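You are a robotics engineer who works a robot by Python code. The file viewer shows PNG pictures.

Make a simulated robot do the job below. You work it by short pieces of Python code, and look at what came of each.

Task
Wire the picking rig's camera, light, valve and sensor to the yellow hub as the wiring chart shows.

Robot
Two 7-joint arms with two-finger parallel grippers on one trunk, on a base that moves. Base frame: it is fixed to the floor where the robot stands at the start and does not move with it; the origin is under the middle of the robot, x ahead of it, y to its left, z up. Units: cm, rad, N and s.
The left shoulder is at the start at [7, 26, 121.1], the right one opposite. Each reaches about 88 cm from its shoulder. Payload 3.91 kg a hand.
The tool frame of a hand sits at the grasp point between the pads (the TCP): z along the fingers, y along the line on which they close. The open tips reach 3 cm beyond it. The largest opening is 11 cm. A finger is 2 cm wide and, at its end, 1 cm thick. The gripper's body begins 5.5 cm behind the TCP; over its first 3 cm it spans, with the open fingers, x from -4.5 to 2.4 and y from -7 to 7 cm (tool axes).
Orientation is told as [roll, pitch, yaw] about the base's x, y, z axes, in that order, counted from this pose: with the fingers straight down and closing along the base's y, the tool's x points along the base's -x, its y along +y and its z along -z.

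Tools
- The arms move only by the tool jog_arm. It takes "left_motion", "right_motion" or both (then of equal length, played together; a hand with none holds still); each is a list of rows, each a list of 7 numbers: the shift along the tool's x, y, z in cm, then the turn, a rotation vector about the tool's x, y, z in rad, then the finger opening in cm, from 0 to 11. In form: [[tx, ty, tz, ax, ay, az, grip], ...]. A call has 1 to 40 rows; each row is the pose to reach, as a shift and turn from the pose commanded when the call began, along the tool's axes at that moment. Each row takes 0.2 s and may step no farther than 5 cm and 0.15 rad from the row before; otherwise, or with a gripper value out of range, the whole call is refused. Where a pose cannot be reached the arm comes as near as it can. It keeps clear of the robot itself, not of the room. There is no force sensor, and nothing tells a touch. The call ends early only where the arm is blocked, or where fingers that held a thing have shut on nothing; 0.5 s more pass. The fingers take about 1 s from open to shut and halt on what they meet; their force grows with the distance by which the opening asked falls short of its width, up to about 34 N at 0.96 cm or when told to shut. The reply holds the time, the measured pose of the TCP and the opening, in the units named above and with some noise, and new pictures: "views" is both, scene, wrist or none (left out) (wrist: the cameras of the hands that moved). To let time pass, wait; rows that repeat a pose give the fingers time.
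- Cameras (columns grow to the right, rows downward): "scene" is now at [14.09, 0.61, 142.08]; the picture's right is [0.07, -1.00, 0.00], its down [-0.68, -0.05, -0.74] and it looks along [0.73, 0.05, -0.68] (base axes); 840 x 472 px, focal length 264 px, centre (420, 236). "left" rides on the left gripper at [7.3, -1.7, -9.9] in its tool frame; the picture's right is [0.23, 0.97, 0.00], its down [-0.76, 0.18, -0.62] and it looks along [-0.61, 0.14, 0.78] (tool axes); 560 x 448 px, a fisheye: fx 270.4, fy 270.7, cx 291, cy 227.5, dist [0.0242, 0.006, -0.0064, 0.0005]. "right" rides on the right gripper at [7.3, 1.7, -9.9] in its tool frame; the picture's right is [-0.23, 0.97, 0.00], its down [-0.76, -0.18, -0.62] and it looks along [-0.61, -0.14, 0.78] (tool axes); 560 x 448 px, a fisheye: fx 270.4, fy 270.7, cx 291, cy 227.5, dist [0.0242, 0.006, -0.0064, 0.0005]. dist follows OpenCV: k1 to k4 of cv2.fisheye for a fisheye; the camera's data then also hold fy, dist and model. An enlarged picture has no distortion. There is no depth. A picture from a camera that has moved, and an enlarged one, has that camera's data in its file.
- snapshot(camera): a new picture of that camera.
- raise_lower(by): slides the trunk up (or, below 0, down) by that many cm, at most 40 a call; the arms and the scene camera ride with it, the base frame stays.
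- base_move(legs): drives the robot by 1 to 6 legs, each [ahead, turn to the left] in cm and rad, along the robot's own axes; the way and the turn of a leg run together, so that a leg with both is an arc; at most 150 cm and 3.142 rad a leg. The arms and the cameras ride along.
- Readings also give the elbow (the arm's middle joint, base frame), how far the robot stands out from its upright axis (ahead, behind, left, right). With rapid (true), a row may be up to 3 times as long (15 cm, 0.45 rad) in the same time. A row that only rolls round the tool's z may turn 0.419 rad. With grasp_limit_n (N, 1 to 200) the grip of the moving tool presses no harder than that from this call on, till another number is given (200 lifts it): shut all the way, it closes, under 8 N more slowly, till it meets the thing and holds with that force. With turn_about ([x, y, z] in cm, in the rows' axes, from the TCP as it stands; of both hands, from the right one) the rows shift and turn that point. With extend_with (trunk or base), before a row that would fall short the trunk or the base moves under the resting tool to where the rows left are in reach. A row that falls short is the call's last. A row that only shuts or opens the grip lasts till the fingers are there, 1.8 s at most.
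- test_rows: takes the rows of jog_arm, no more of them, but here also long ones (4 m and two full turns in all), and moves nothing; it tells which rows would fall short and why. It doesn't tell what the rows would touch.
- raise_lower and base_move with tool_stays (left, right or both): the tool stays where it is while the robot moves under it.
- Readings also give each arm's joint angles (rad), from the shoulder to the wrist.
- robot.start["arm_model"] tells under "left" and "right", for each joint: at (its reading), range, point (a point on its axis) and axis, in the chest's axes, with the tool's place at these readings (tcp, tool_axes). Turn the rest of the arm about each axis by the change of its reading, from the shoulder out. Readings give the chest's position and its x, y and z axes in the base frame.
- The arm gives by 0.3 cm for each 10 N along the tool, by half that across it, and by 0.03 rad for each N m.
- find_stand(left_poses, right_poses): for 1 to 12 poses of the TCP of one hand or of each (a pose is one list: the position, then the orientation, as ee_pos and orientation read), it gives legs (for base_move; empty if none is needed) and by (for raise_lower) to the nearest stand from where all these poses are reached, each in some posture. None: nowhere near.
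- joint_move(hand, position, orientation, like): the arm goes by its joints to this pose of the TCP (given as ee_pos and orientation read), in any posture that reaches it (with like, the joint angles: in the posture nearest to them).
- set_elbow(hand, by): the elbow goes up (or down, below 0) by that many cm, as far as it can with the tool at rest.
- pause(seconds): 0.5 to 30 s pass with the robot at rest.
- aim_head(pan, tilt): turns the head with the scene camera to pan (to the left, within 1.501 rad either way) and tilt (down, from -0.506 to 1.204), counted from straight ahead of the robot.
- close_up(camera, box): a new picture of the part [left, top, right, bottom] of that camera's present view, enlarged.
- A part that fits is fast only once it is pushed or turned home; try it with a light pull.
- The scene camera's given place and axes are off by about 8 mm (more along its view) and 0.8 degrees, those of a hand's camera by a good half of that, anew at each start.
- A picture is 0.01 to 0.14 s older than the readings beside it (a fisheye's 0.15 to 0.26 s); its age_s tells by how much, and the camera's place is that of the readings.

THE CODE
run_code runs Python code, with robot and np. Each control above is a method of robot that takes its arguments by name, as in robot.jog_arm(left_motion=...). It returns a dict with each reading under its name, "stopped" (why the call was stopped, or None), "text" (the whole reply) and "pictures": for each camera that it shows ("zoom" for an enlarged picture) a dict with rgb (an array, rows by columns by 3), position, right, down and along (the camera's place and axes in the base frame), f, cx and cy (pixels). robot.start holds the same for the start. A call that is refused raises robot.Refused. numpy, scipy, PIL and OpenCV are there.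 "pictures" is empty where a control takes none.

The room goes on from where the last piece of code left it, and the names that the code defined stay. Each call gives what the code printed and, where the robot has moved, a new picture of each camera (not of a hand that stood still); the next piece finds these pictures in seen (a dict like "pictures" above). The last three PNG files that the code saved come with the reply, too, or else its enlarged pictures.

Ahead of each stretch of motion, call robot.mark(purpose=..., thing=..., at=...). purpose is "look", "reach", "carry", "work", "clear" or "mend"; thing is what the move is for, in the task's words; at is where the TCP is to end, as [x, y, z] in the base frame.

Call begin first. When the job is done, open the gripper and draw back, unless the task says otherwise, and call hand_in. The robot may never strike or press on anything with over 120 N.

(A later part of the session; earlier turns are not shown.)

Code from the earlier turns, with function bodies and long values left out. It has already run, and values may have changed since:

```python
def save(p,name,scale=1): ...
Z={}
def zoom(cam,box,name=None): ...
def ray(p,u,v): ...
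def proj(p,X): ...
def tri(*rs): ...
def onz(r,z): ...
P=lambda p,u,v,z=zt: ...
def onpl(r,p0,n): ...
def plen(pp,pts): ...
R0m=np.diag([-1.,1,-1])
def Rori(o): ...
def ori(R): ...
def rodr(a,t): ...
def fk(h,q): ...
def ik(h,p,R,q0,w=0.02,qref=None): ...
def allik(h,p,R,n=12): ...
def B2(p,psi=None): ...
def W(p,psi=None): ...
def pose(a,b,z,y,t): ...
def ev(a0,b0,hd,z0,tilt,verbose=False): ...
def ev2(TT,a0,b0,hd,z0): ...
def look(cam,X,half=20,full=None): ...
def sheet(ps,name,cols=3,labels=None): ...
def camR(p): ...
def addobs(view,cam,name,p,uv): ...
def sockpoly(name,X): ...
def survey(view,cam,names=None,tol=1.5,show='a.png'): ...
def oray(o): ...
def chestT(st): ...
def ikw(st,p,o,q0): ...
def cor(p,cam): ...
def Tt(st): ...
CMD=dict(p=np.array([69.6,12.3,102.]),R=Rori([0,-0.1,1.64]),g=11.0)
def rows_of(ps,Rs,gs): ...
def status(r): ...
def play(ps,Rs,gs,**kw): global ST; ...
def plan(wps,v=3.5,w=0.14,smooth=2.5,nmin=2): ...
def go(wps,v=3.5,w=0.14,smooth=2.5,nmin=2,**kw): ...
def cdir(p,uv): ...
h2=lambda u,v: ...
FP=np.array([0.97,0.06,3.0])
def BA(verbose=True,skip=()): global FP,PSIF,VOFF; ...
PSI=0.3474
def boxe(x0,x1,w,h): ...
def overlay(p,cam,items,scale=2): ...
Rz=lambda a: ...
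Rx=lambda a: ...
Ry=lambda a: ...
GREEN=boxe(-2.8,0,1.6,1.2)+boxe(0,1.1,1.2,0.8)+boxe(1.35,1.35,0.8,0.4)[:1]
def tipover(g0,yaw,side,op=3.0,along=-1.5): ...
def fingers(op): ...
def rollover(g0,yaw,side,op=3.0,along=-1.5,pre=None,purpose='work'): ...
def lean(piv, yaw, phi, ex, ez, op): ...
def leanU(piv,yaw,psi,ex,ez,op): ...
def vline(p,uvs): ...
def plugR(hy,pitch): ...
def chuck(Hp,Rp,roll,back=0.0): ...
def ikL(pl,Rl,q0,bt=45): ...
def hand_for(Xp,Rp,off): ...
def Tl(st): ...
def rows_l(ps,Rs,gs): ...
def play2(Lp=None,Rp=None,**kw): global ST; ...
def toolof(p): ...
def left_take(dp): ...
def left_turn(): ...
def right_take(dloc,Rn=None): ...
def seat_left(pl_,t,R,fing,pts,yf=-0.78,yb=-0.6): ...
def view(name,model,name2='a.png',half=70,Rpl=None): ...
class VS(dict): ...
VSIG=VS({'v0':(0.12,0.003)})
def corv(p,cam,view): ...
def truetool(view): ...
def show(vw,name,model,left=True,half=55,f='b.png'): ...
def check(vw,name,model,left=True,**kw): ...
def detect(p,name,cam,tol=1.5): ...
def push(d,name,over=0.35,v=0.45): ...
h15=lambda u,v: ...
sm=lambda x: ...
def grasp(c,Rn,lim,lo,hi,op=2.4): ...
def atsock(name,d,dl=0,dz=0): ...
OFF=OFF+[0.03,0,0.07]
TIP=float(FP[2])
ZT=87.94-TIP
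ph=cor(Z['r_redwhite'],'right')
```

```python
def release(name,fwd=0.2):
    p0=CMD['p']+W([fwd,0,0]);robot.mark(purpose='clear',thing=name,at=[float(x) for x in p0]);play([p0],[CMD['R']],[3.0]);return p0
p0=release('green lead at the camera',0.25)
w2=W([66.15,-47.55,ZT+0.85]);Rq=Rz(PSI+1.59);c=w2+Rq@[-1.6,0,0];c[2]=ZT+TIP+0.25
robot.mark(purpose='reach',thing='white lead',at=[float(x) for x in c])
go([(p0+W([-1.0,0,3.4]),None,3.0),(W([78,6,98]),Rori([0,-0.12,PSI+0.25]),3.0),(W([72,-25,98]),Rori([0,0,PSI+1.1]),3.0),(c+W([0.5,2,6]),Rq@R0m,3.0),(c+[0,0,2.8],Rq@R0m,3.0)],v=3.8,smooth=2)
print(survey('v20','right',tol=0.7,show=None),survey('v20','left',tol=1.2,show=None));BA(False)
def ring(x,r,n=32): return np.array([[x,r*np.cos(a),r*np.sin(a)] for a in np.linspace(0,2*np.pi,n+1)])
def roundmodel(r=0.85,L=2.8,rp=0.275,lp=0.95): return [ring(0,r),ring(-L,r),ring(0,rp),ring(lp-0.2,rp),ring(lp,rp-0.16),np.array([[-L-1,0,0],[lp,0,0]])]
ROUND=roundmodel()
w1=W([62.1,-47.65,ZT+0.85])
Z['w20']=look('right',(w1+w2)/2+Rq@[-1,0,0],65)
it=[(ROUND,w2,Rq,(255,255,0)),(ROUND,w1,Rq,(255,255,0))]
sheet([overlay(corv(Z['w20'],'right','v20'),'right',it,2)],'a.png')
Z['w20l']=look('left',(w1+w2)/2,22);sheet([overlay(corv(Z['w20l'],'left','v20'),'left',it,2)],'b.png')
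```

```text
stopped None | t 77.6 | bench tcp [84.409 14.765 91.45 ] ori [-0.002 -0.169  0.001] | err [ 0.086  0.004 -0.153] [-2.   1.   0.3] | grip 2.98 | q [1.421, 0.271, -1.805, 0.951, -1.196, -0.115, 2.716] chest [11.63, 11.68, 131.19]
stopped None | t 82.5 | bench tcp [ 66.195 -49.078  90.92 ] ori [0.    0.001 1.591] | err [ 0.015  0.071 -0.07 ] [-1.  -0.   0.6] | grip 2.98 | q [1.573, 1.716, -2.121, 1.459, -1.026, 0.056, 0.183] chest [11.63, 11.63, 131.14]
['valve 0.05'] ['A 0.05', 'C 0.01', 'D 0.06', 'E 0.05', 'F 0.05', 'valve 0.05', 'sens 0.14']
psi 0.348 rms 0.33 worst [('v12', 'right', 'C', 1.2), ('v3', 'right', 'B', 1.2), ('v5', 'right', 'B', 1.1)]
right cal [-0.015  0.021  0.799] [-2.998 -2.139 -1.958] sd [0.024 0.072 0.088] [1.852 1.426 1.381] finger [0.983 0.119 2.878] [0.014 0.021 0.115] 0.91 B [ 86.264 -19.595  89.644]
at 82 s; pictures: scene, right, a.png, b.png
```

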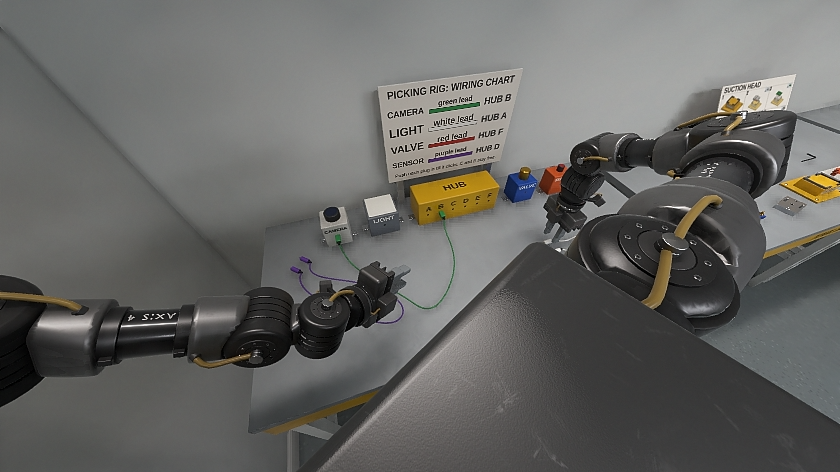

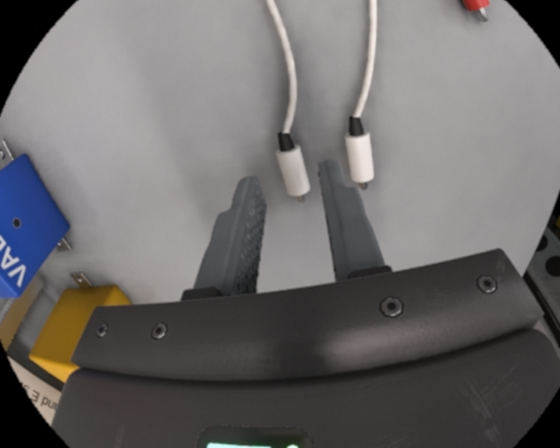

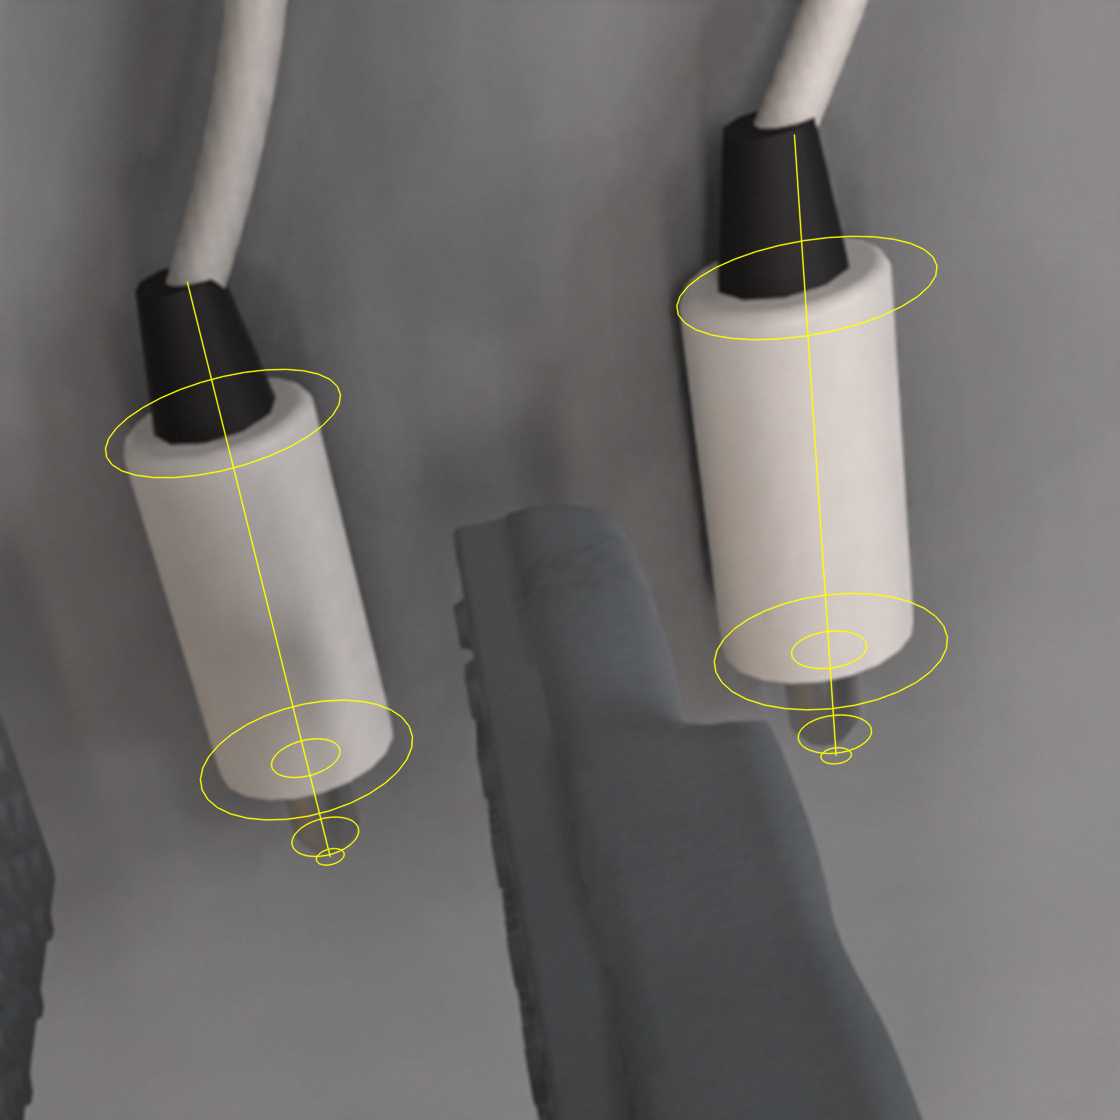

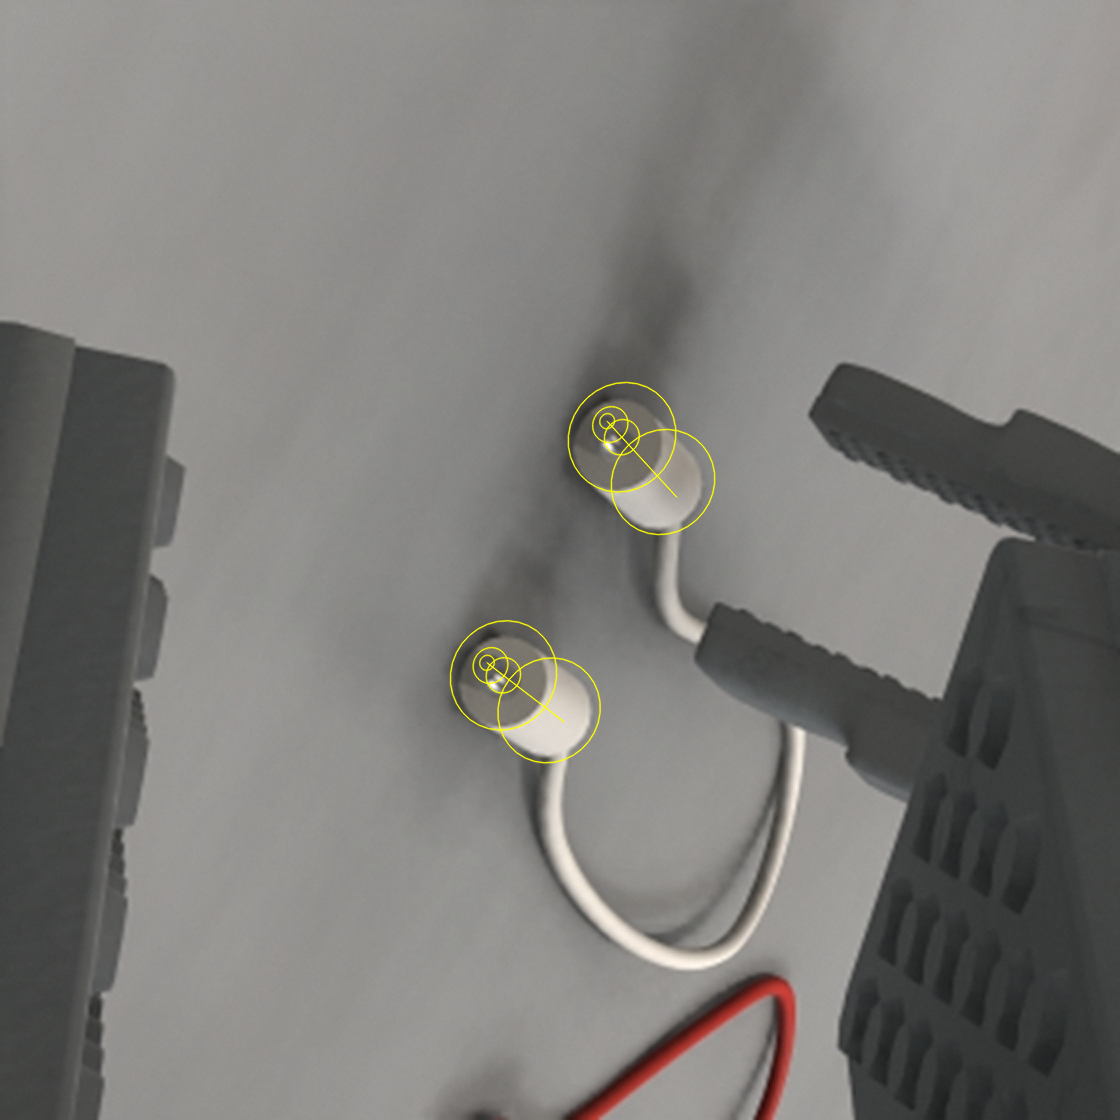

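```python
ROUND=roundmodel(0.7);TIP=float(FP[2]);ZT=87.94-TIP
w2[2]=ZT+0.7;w1=W([62.2,-47.65,ZT+0.7])
c=w2+Rq@[-1.6,0.02,0];c[2]=ZT+TIP+0.2
grasp(c,Rq@R0m,200,0.9,1.5)
p=look('right',w2+Rq@[-1,0,0],60);t,R=toolof(p);OFF=(R.T@(w2-t))*[1,0,1];RPL=R0m@Ry(-ori(R)[1]);print(OFF,FP)
sheet([overlay(p,'right',[(ROUND,t+R@OFF,R@RPL,(255,255,0))],1.5),overlay(corv(look('left',w2,16),'left','v20'),'left',[(ROUND,t+R@OFF,R@RPL,(255,255,0)),(fingers(1.3),t,R,(0,255,255))],1.5)],'a.png')
```

```text
stopped None | t 84.1 | bench tcp [ 66.227 -49.196  88.22 ] ori [0.003 0.001 1.588] | err [ 0.067 -0.046  0.08 ] [-1.1  3.  -2.4] | grip 1.26 | q [1.522, 1.66, -2.218, 1.422, -0.883, 0.098, 0.223] chest [11.64, 11.64, 131.14]
[-1.589  0.     2.516] [0.983 0.119 2.878]
at 84 s; pictures: scene, right, a.png
```

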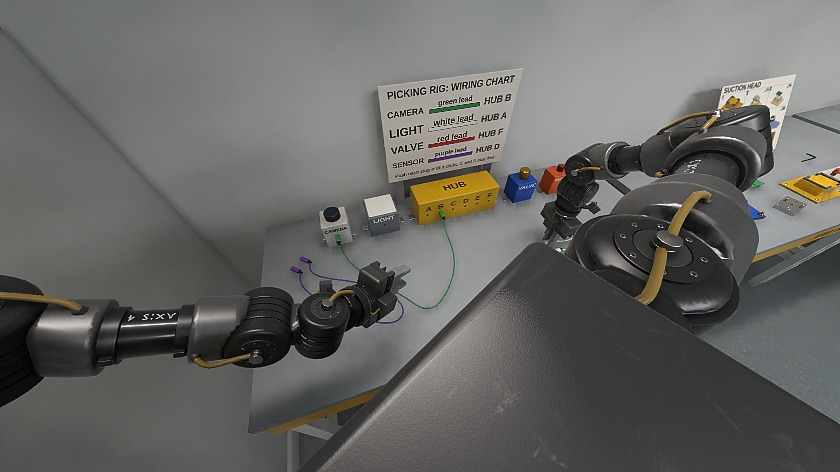

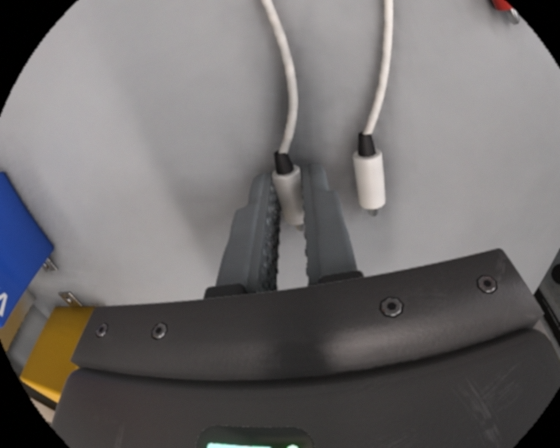

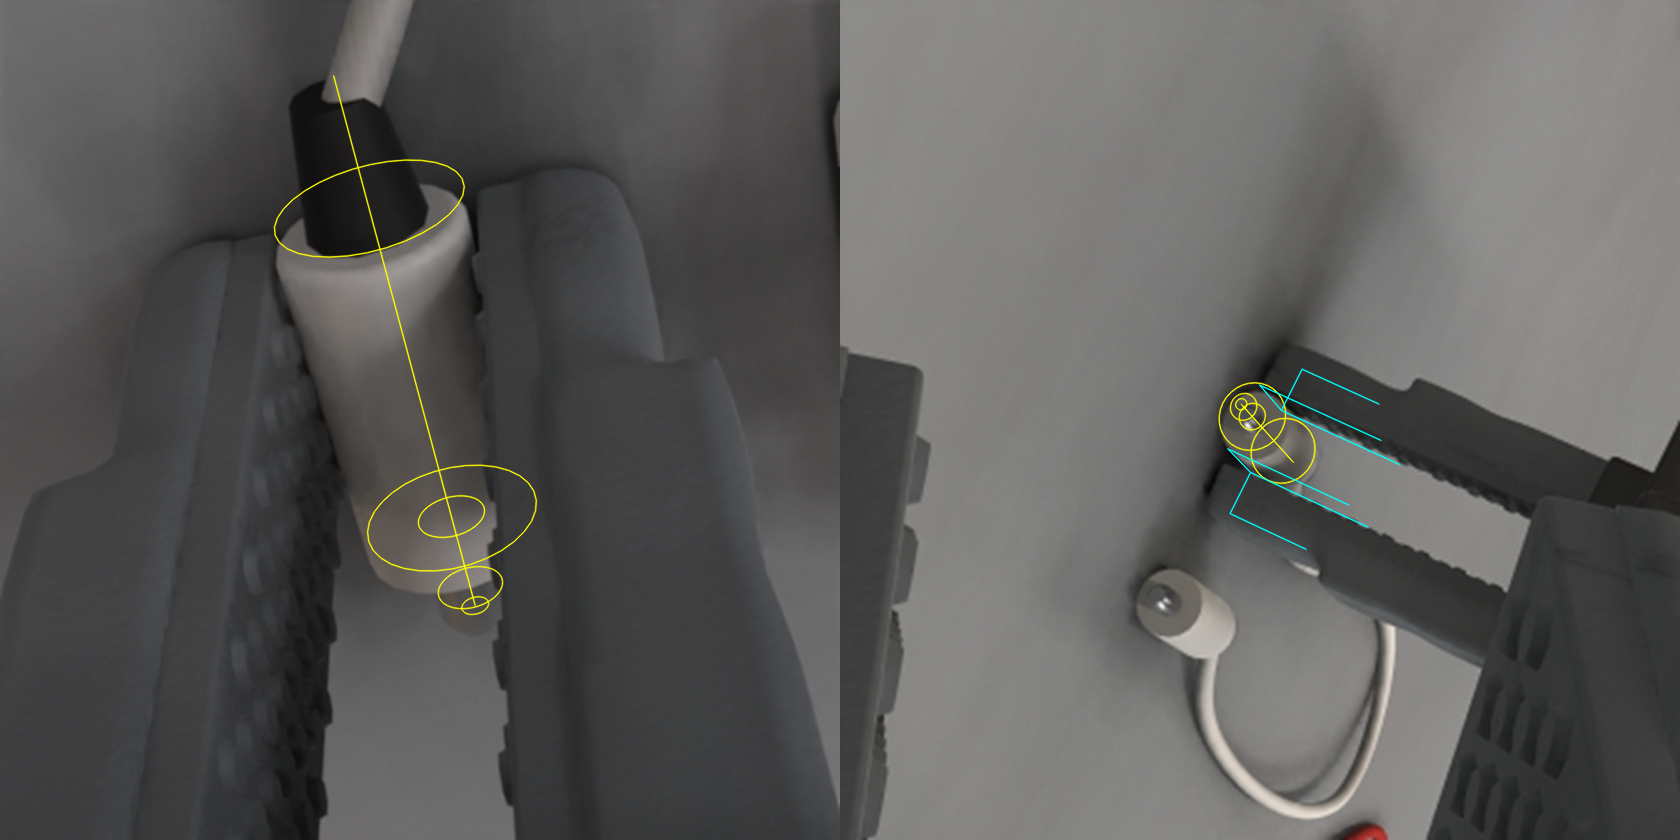

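```python
OFF=np.array([-1.68,0,2.35])
pre=atsock('A',2.0)
robot.mark(purpose='carry',thing='white lead: plug to hub A',at=[float(x) for x in atsock('A',0)[0]])
go([(CMD['p']+W([0.3,1,4.5]),None,0),(W([71,-28,96.5]),Rori([0,0,PSI+0.85]),0),(W([78,-15.3,93]),Rori([0,0,PSI+0.08]),0),pre],v=3,smooth=2.5)
d=check('v21','A',ROUND,half=50)
```

```text
stopped None | t 88.4 | bench tcp [ 82.609 -15.086  92.1  ] ori [ 0.001  0.002 -0.002] | err [0.029 0.001 0.107] [ 1.   2.3 -2.4] | grip 1.26 | q [1.47, 0.953, -1.878, 1.382, -1.176, 0.016, 2.457] chest [11.63, 11.64, 131.02]
['light 0.07', 'C 0.07', 'D 0.07', 'E 0.11', 'F 0.13', 'valve 0.12'] ['A 0.04', 'C 0.06', 'D 0.04', 'E 0.06', 'F 0.05', 'valve 0.03', 'sens 0.05']
psi 0.3475 rms 0.34 worst [('v12', 'right', 'C', 1.3), ('v3', 'right', 'B', 1.2), ('v5', 'right', 'B', 1.1)]
right cal [-0.022  0.027  0.781] [-3.195 -1.702 -1.996] sd [0.023 0.072 0.086] [1.838 1.366 1.354] finger [0.984 0.121 2.867] [0.014 0.02  0.116] 0.93 B [ 86.259 -19.6    89.647]
plug origin - socket (bench axes) [-1.908 -0.009  0.083] plug ori [-0.001  0.001  0.004]
at 88 s; pictures: scene, right, b.png
```

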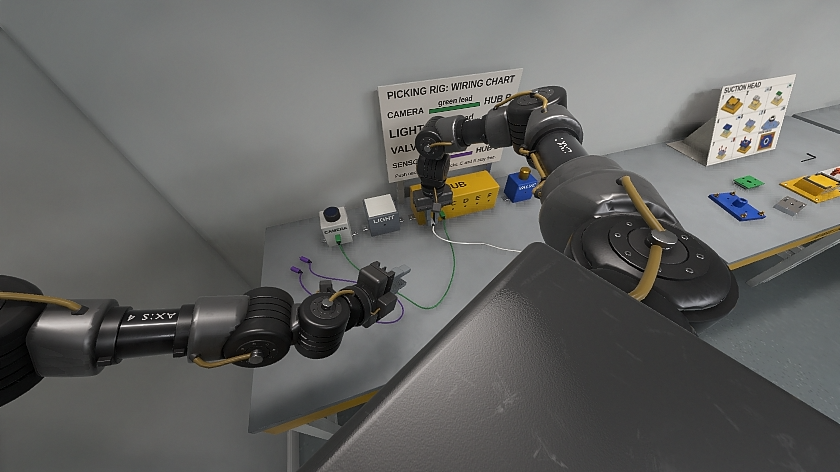

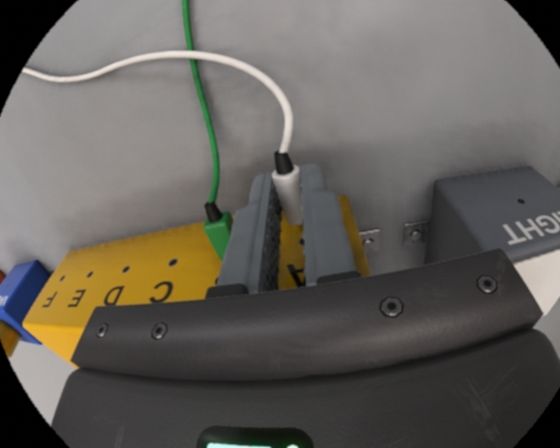

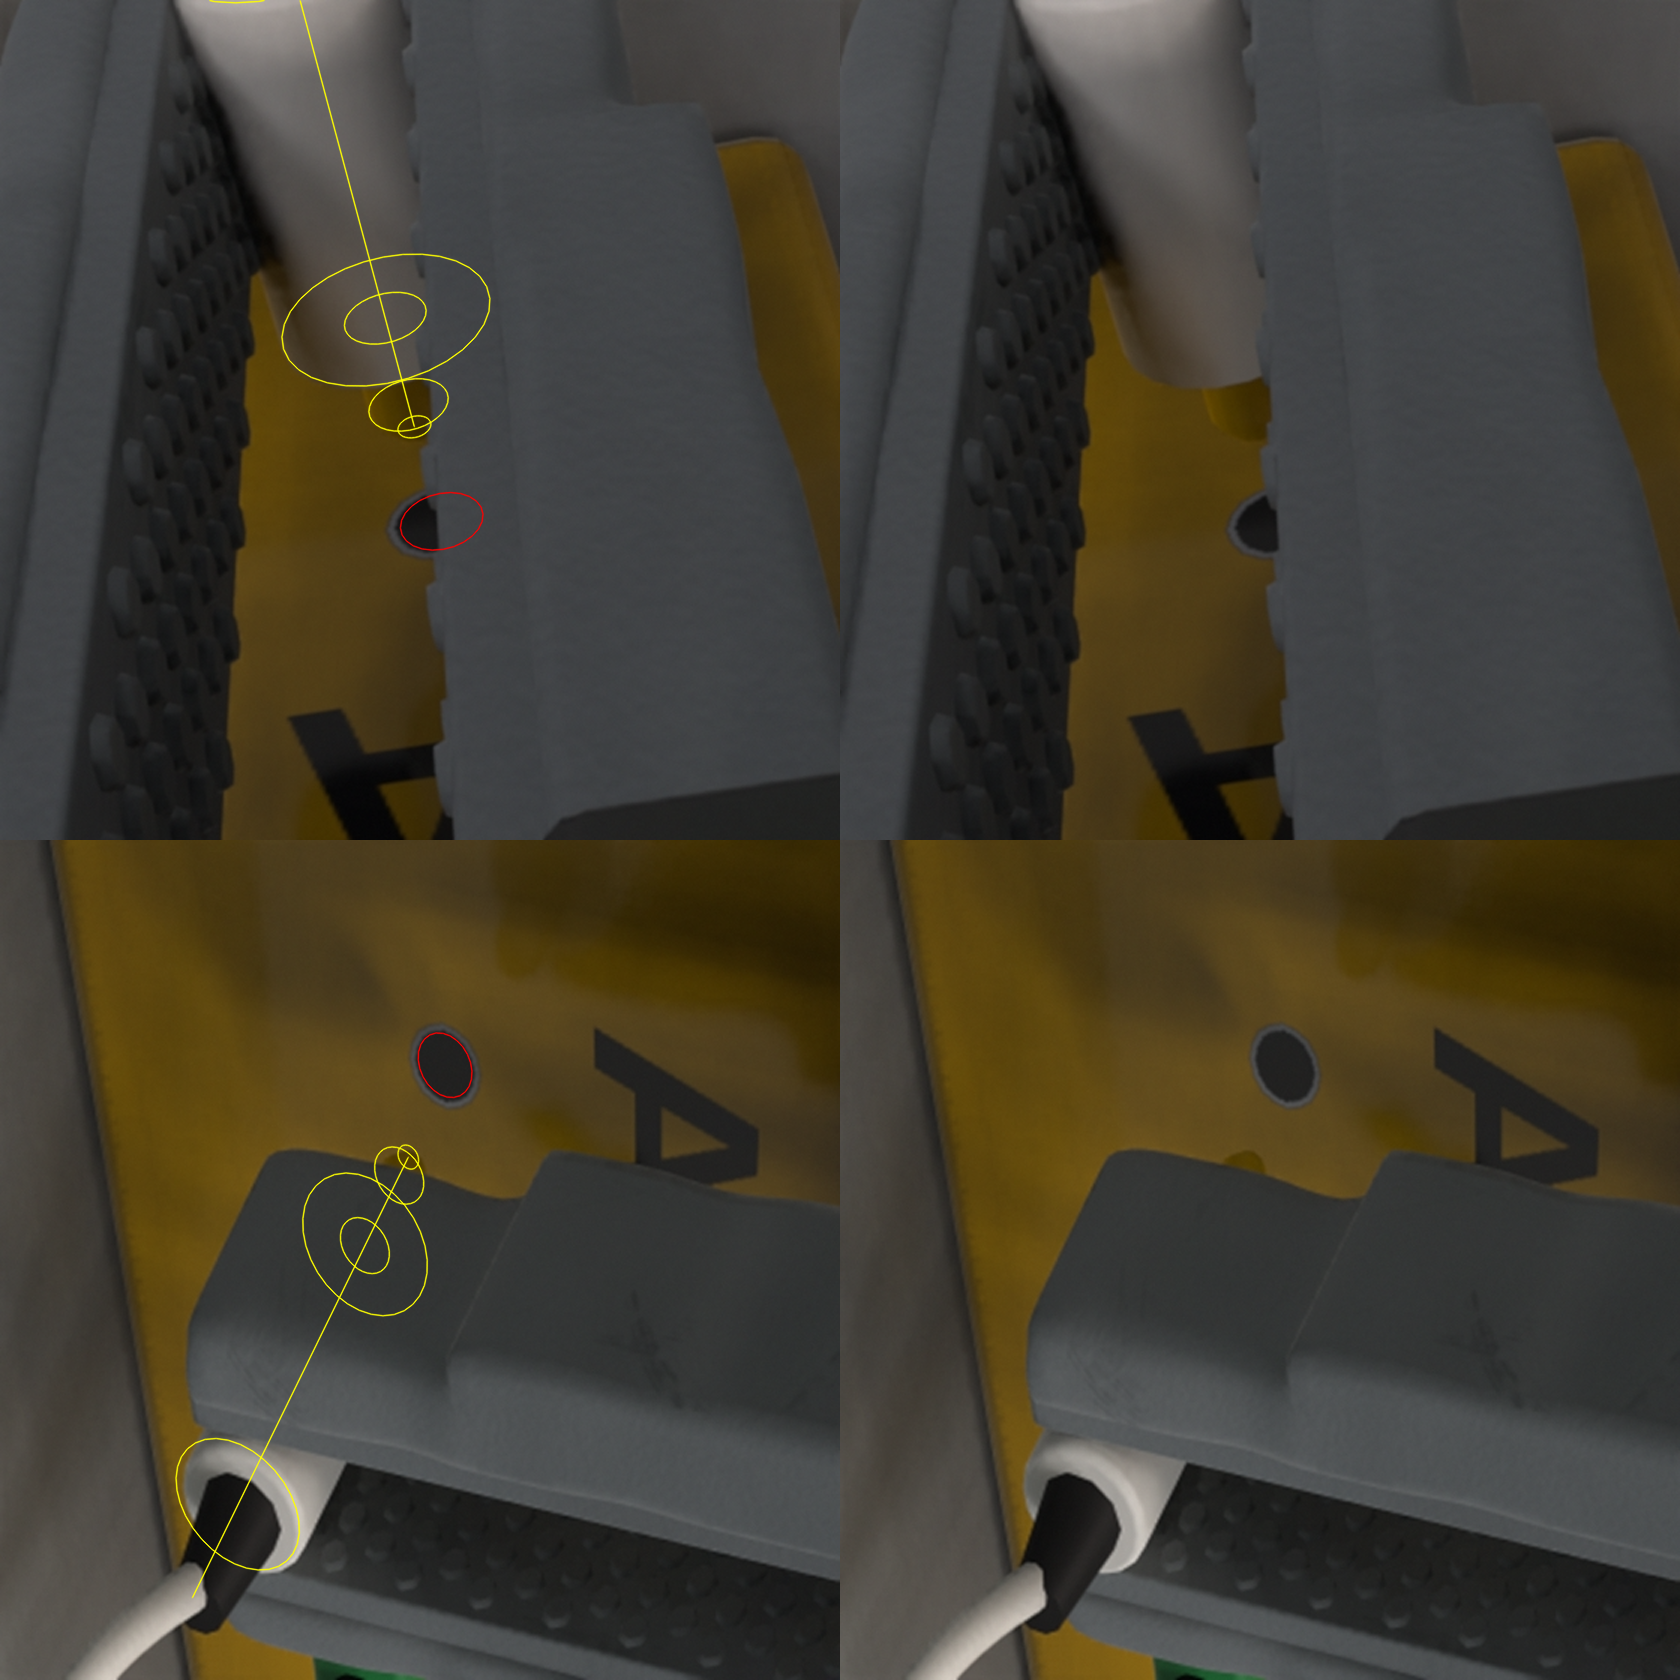

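```python
OFF=np.array([-1.66,0,2.30])
go([(CMD['p']+W([0.8,0.0,-0.12]),None,0)],v=0.5,smooth=1.5)
d=check('v22','A',ROUND,half=45)
```

```text
stopped None | t 89.6 | bench tcp [ 83.471 -15.026  91.93 ] ori [ 0.001  0.002 -0.002] | err [0.091 0.061 0.057] [ 1.   2.3 -2.4] | grip 1.26 | q [1.466, 0.935, -1.88, 1.337, -1.173, 0.03, 2.429] chest [11.63, 11.65, 131.02]
['light 0.12', 'C 0.07', 'D 0.08', 'E 0.09', 'F 0.09'] ['C 0.04', 'D 0.04', 'E 0.06', 'F 0.05', 'valve 0.04', 'sens 0.11']
psi 0.3474 rms 0.33 worst [('v12', 'right', 'C', 1.3), ('v3', 'right', 'B', 1.2), ('v5', 'right', 'B', 1.1)]
right cal [-0.018  0.022  0.79 ] [-3.342 -1.946 -2.053] sd [0.023 0.071 0.085] [1.816 1.32  1.324] finger [0.983 0.12  2.871] [0.014 0.02  0.115] 0.9 B [ 86.251 -19.599  89.649]
plug origin - socket (bench axes) [-1.103 -0.056 -0.025] plug ori [-0.    -0.    -0.003]
at 90 s; pictures: scene, right, b.png
```

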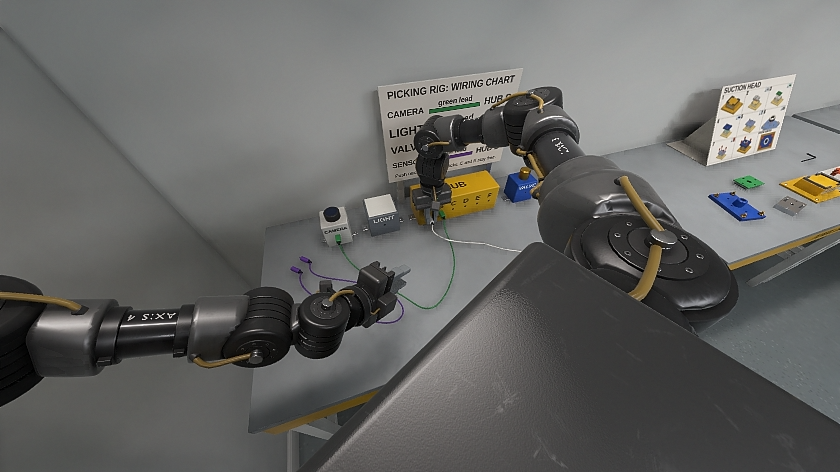

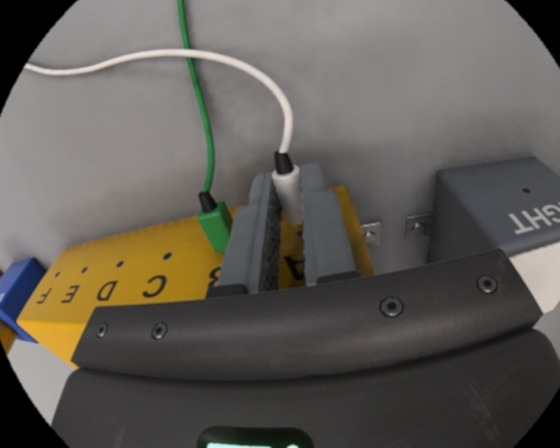

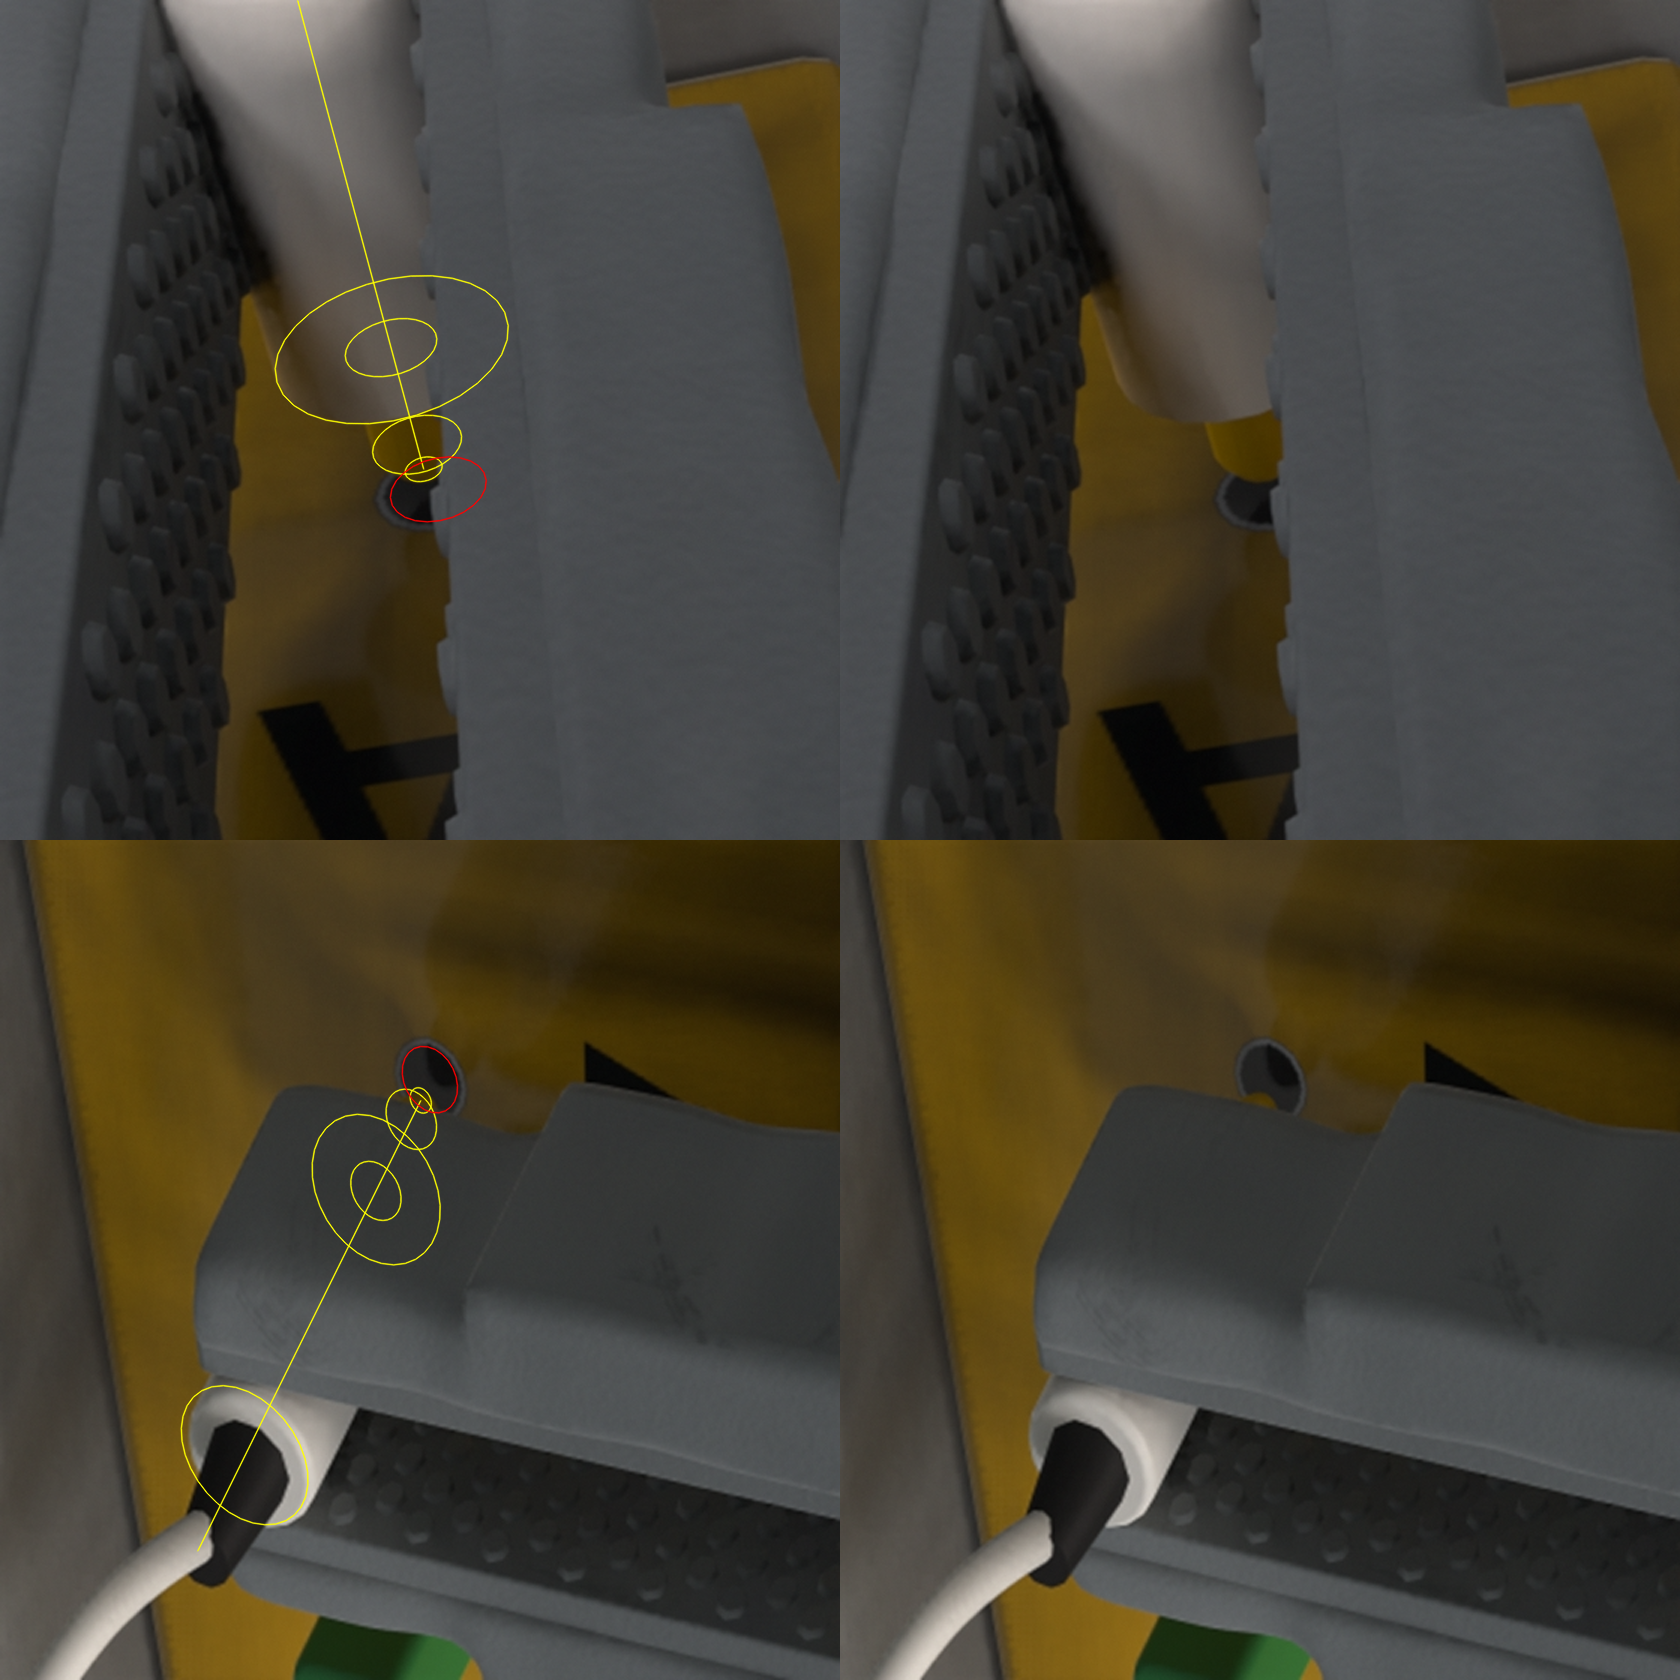

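```python
push(np.array([-1.12,-0.04,0.0]),'white lead: push its plug into hub A',over=0.8,v=0.4)
VSIG['v23']=(0.3,0.01)
d=check('v23','A',ROUND,half=55)
```

```text
stopped None | t 91.3 | bench tcp [ 84.698 -15.044  92.06 ] ori [ 0.     0.015 -0.   ] | err [-0.602  0.002  0.187] [ 0.  15.3 -0.4] | grip 1.26 | q [1.463, 0.894, -1.887, 1.23, -1.182, 0.079, 2.372] chest [11.37, 11.63, 131.05]
['light 0.11', 'C 0.06', 'D 0.08', 'E 0.11', 'F 0.11'] ['C 0.04', 'D 0.07', 'E 0.06', 'F 0.06', 'valve 0.09', 'sens 0.04']
psi 0.3474 rms 0.33 worst [('v12', 'right', 'C', 1.3), ('v3', 'right', 'B', 1.2), ('v5', 'right', 'B', 1.1)]
right cal [-0.018  0.021  0.79 ] [-3.342 -1.925 -2.076] sd [0.022 0.071 0.085] [1.813 1.316 1.322] finger [0.983 0.12  2.871] [0.014 0.02  0.115] 0.9 B [ 86.252 -19.599  89.648]
plug origin - socket (bench axes) [ 0.066 -0.016 -0.033] plug ori [-0.     0.015 -0.   ]
at 91 s; pictures: scene, right, b.png
```

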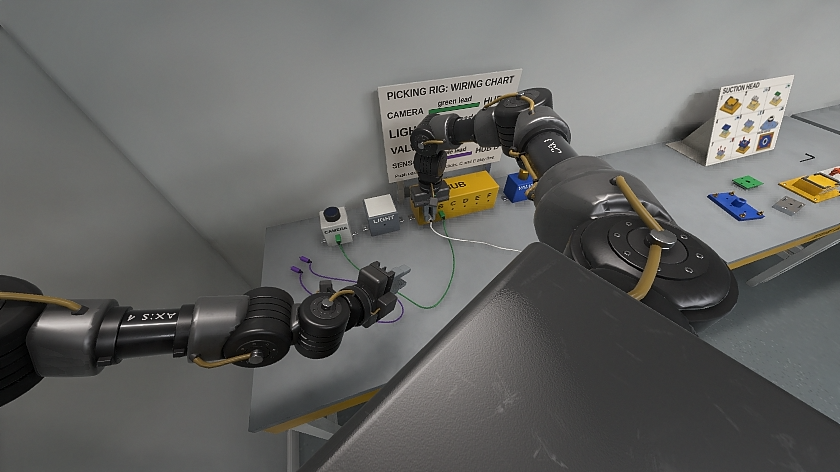

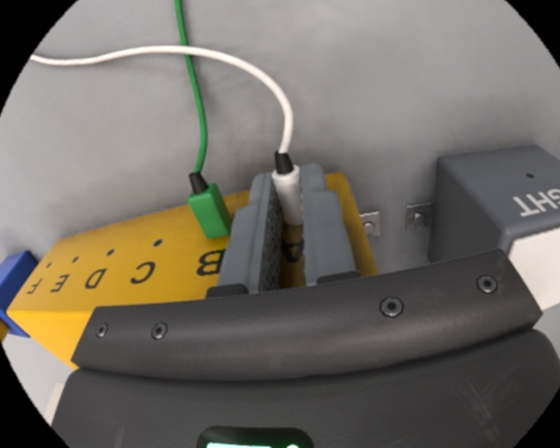

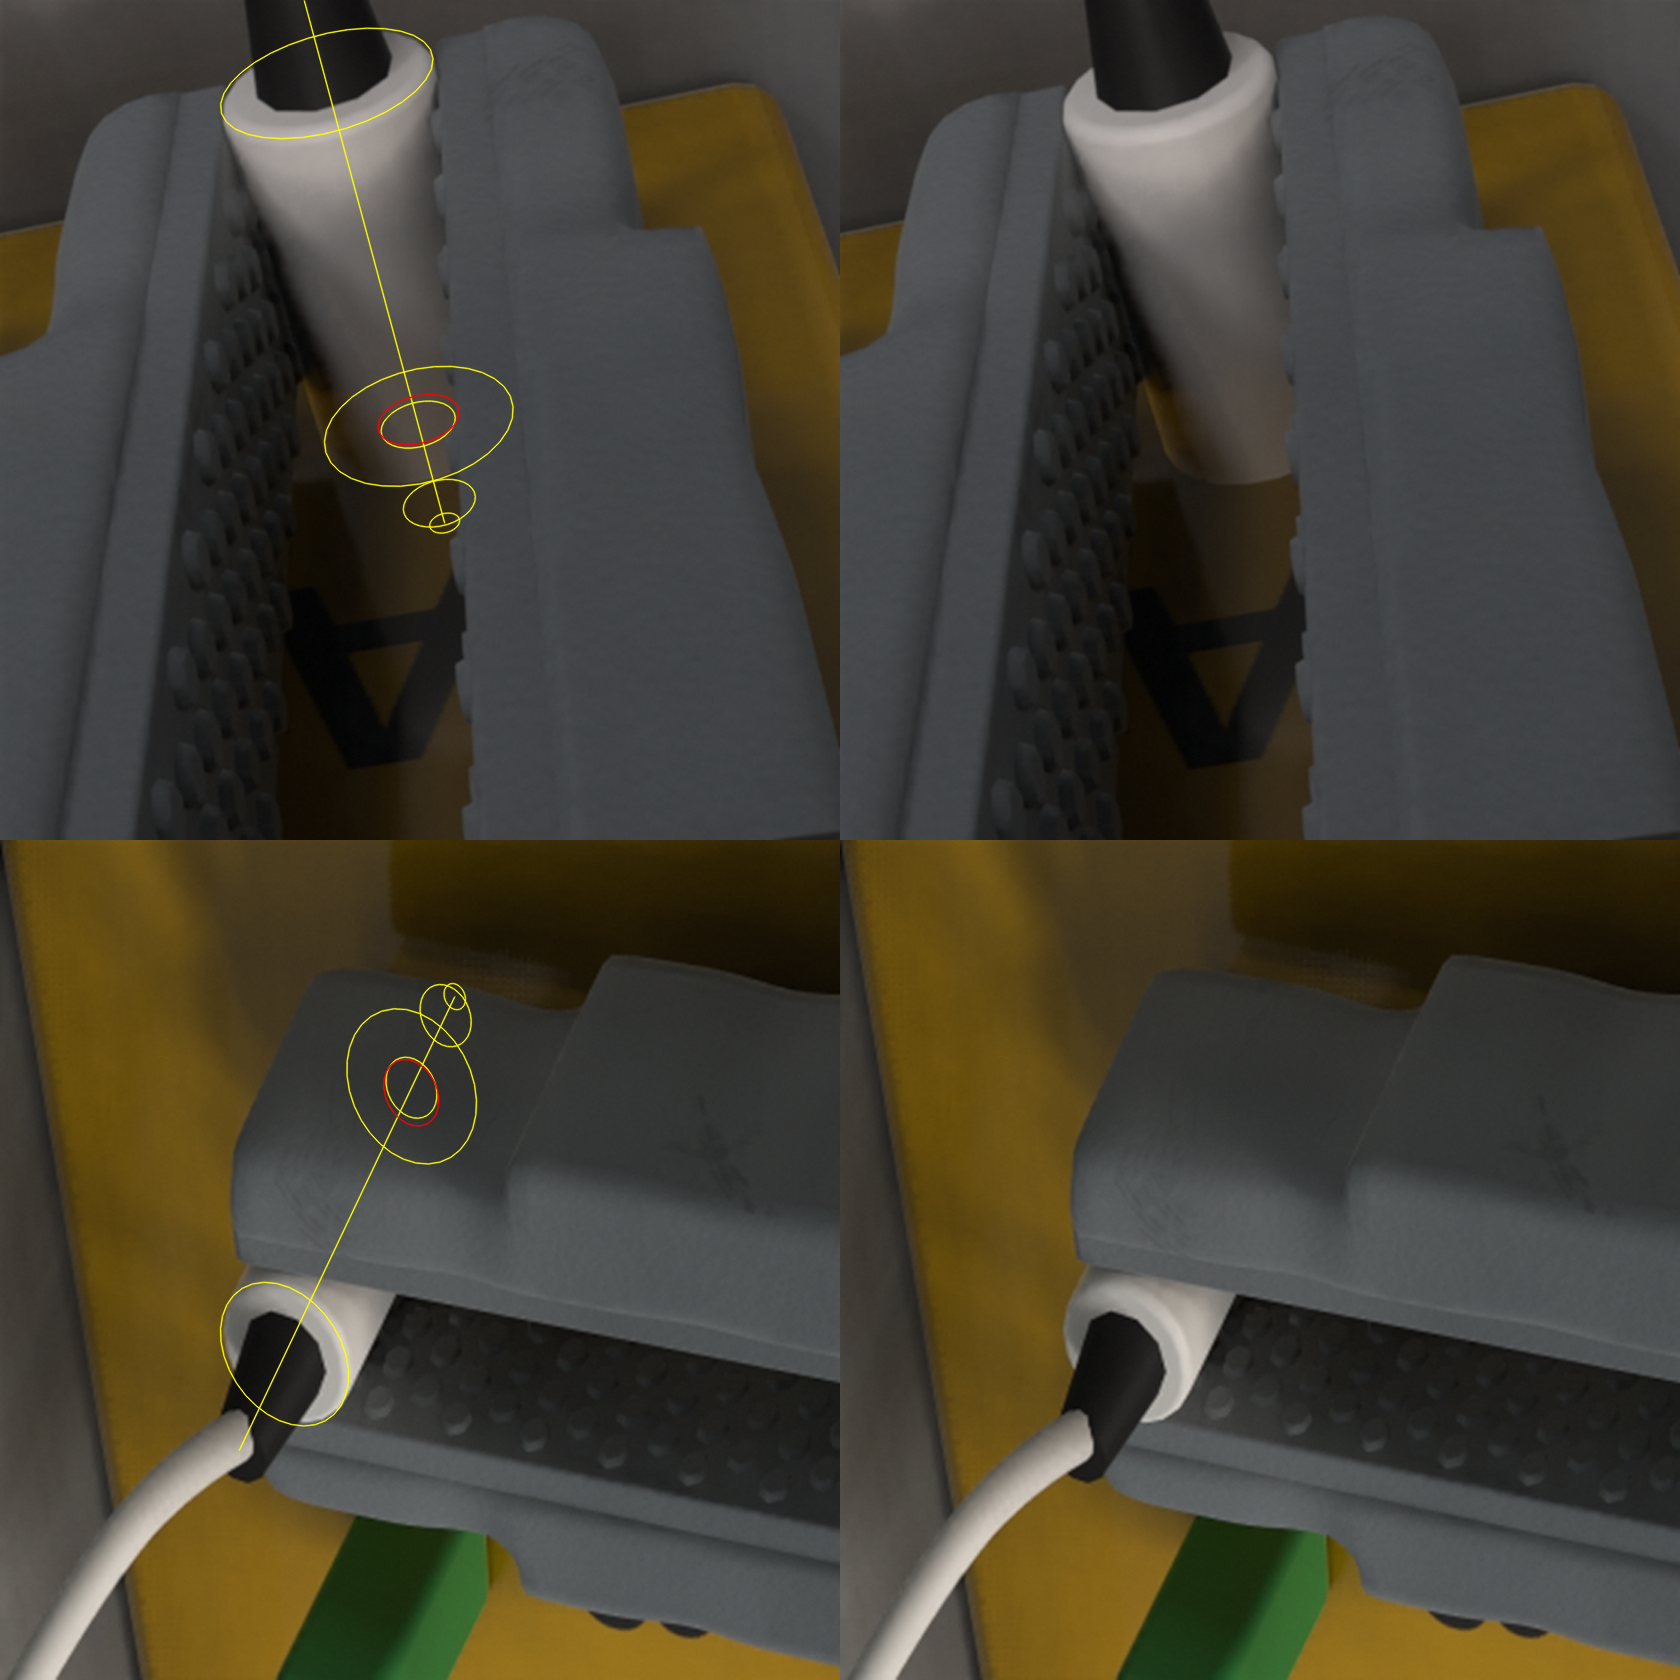

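```python
def pull(name,by):
    robot.mark(purpose='work',thing=name,at=[float(x) for x in CMD['p']+W([-by,0,0])])
    go([(CMD['p']+W([-by,0,0]),None,0)],v=0.5,smooth=1)
pull('white lead: light pull at hub A',0.95)
VSIG['v24']=(0.3,0.01)
d=check('v24','A',ROUND,half=55,f='x.jpg')
save(robot.snapshot(camera='left')['pictures']['left'],'a.png',1.5)
Z['w24l']=look('left',W([63,-45,85.8]),55);save(Z['w24l'],'b.png',1.5)
Z['w24s']=look('scene',W([66,-45,85.8]),55);save(Z['w24s'],'c.png',1.5)
```

```text
stopped None | t 92.2 | bench tcp [ 84.657 -15.04   92.02 ] ori [ 0.002  0.    -0.001] | err [0.307 0.007 0.147] [ 2.   0.3 -1.4] | grip 1.26 | q [1.484, 0.913, -1.918, 1.286, -1.152, 0.061, 2.41] chest [11.71, 11.63, 131.18]
['light 0.13', 'C 0.07', 'D 0.08', 'E 0.11', 'F 0.12'] ['C 0.05', 'D 0.07', 'E 0.05', 'F 0.04', 'valve 0.05', 'sens 0.10']
psi 0.3474 rms 0.33 worst [('v12', 'right', 'C', 1.3), ('v3', 'right', 'B', 1.2), ('v5', 'right', 'B', 1.1)]
right cal [-0.017  0.02   0.792] [-3.371 -1.952 -2.11 ] sd [0.022 0.071 0.085] [1.811 1.312 1.32 ] finger [0.983 0.12  2.873] [0.014 0.02  0.115] 0.9 B [ 86.254 -19.598  89.648]
plug origin - socket (bench axes) [ 0.063 -0.011 -0.034] plug ori [-0.001 -0.001 -0.003]
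at 92 s; pictures: scene, left, a.png, b.png, c.png
```

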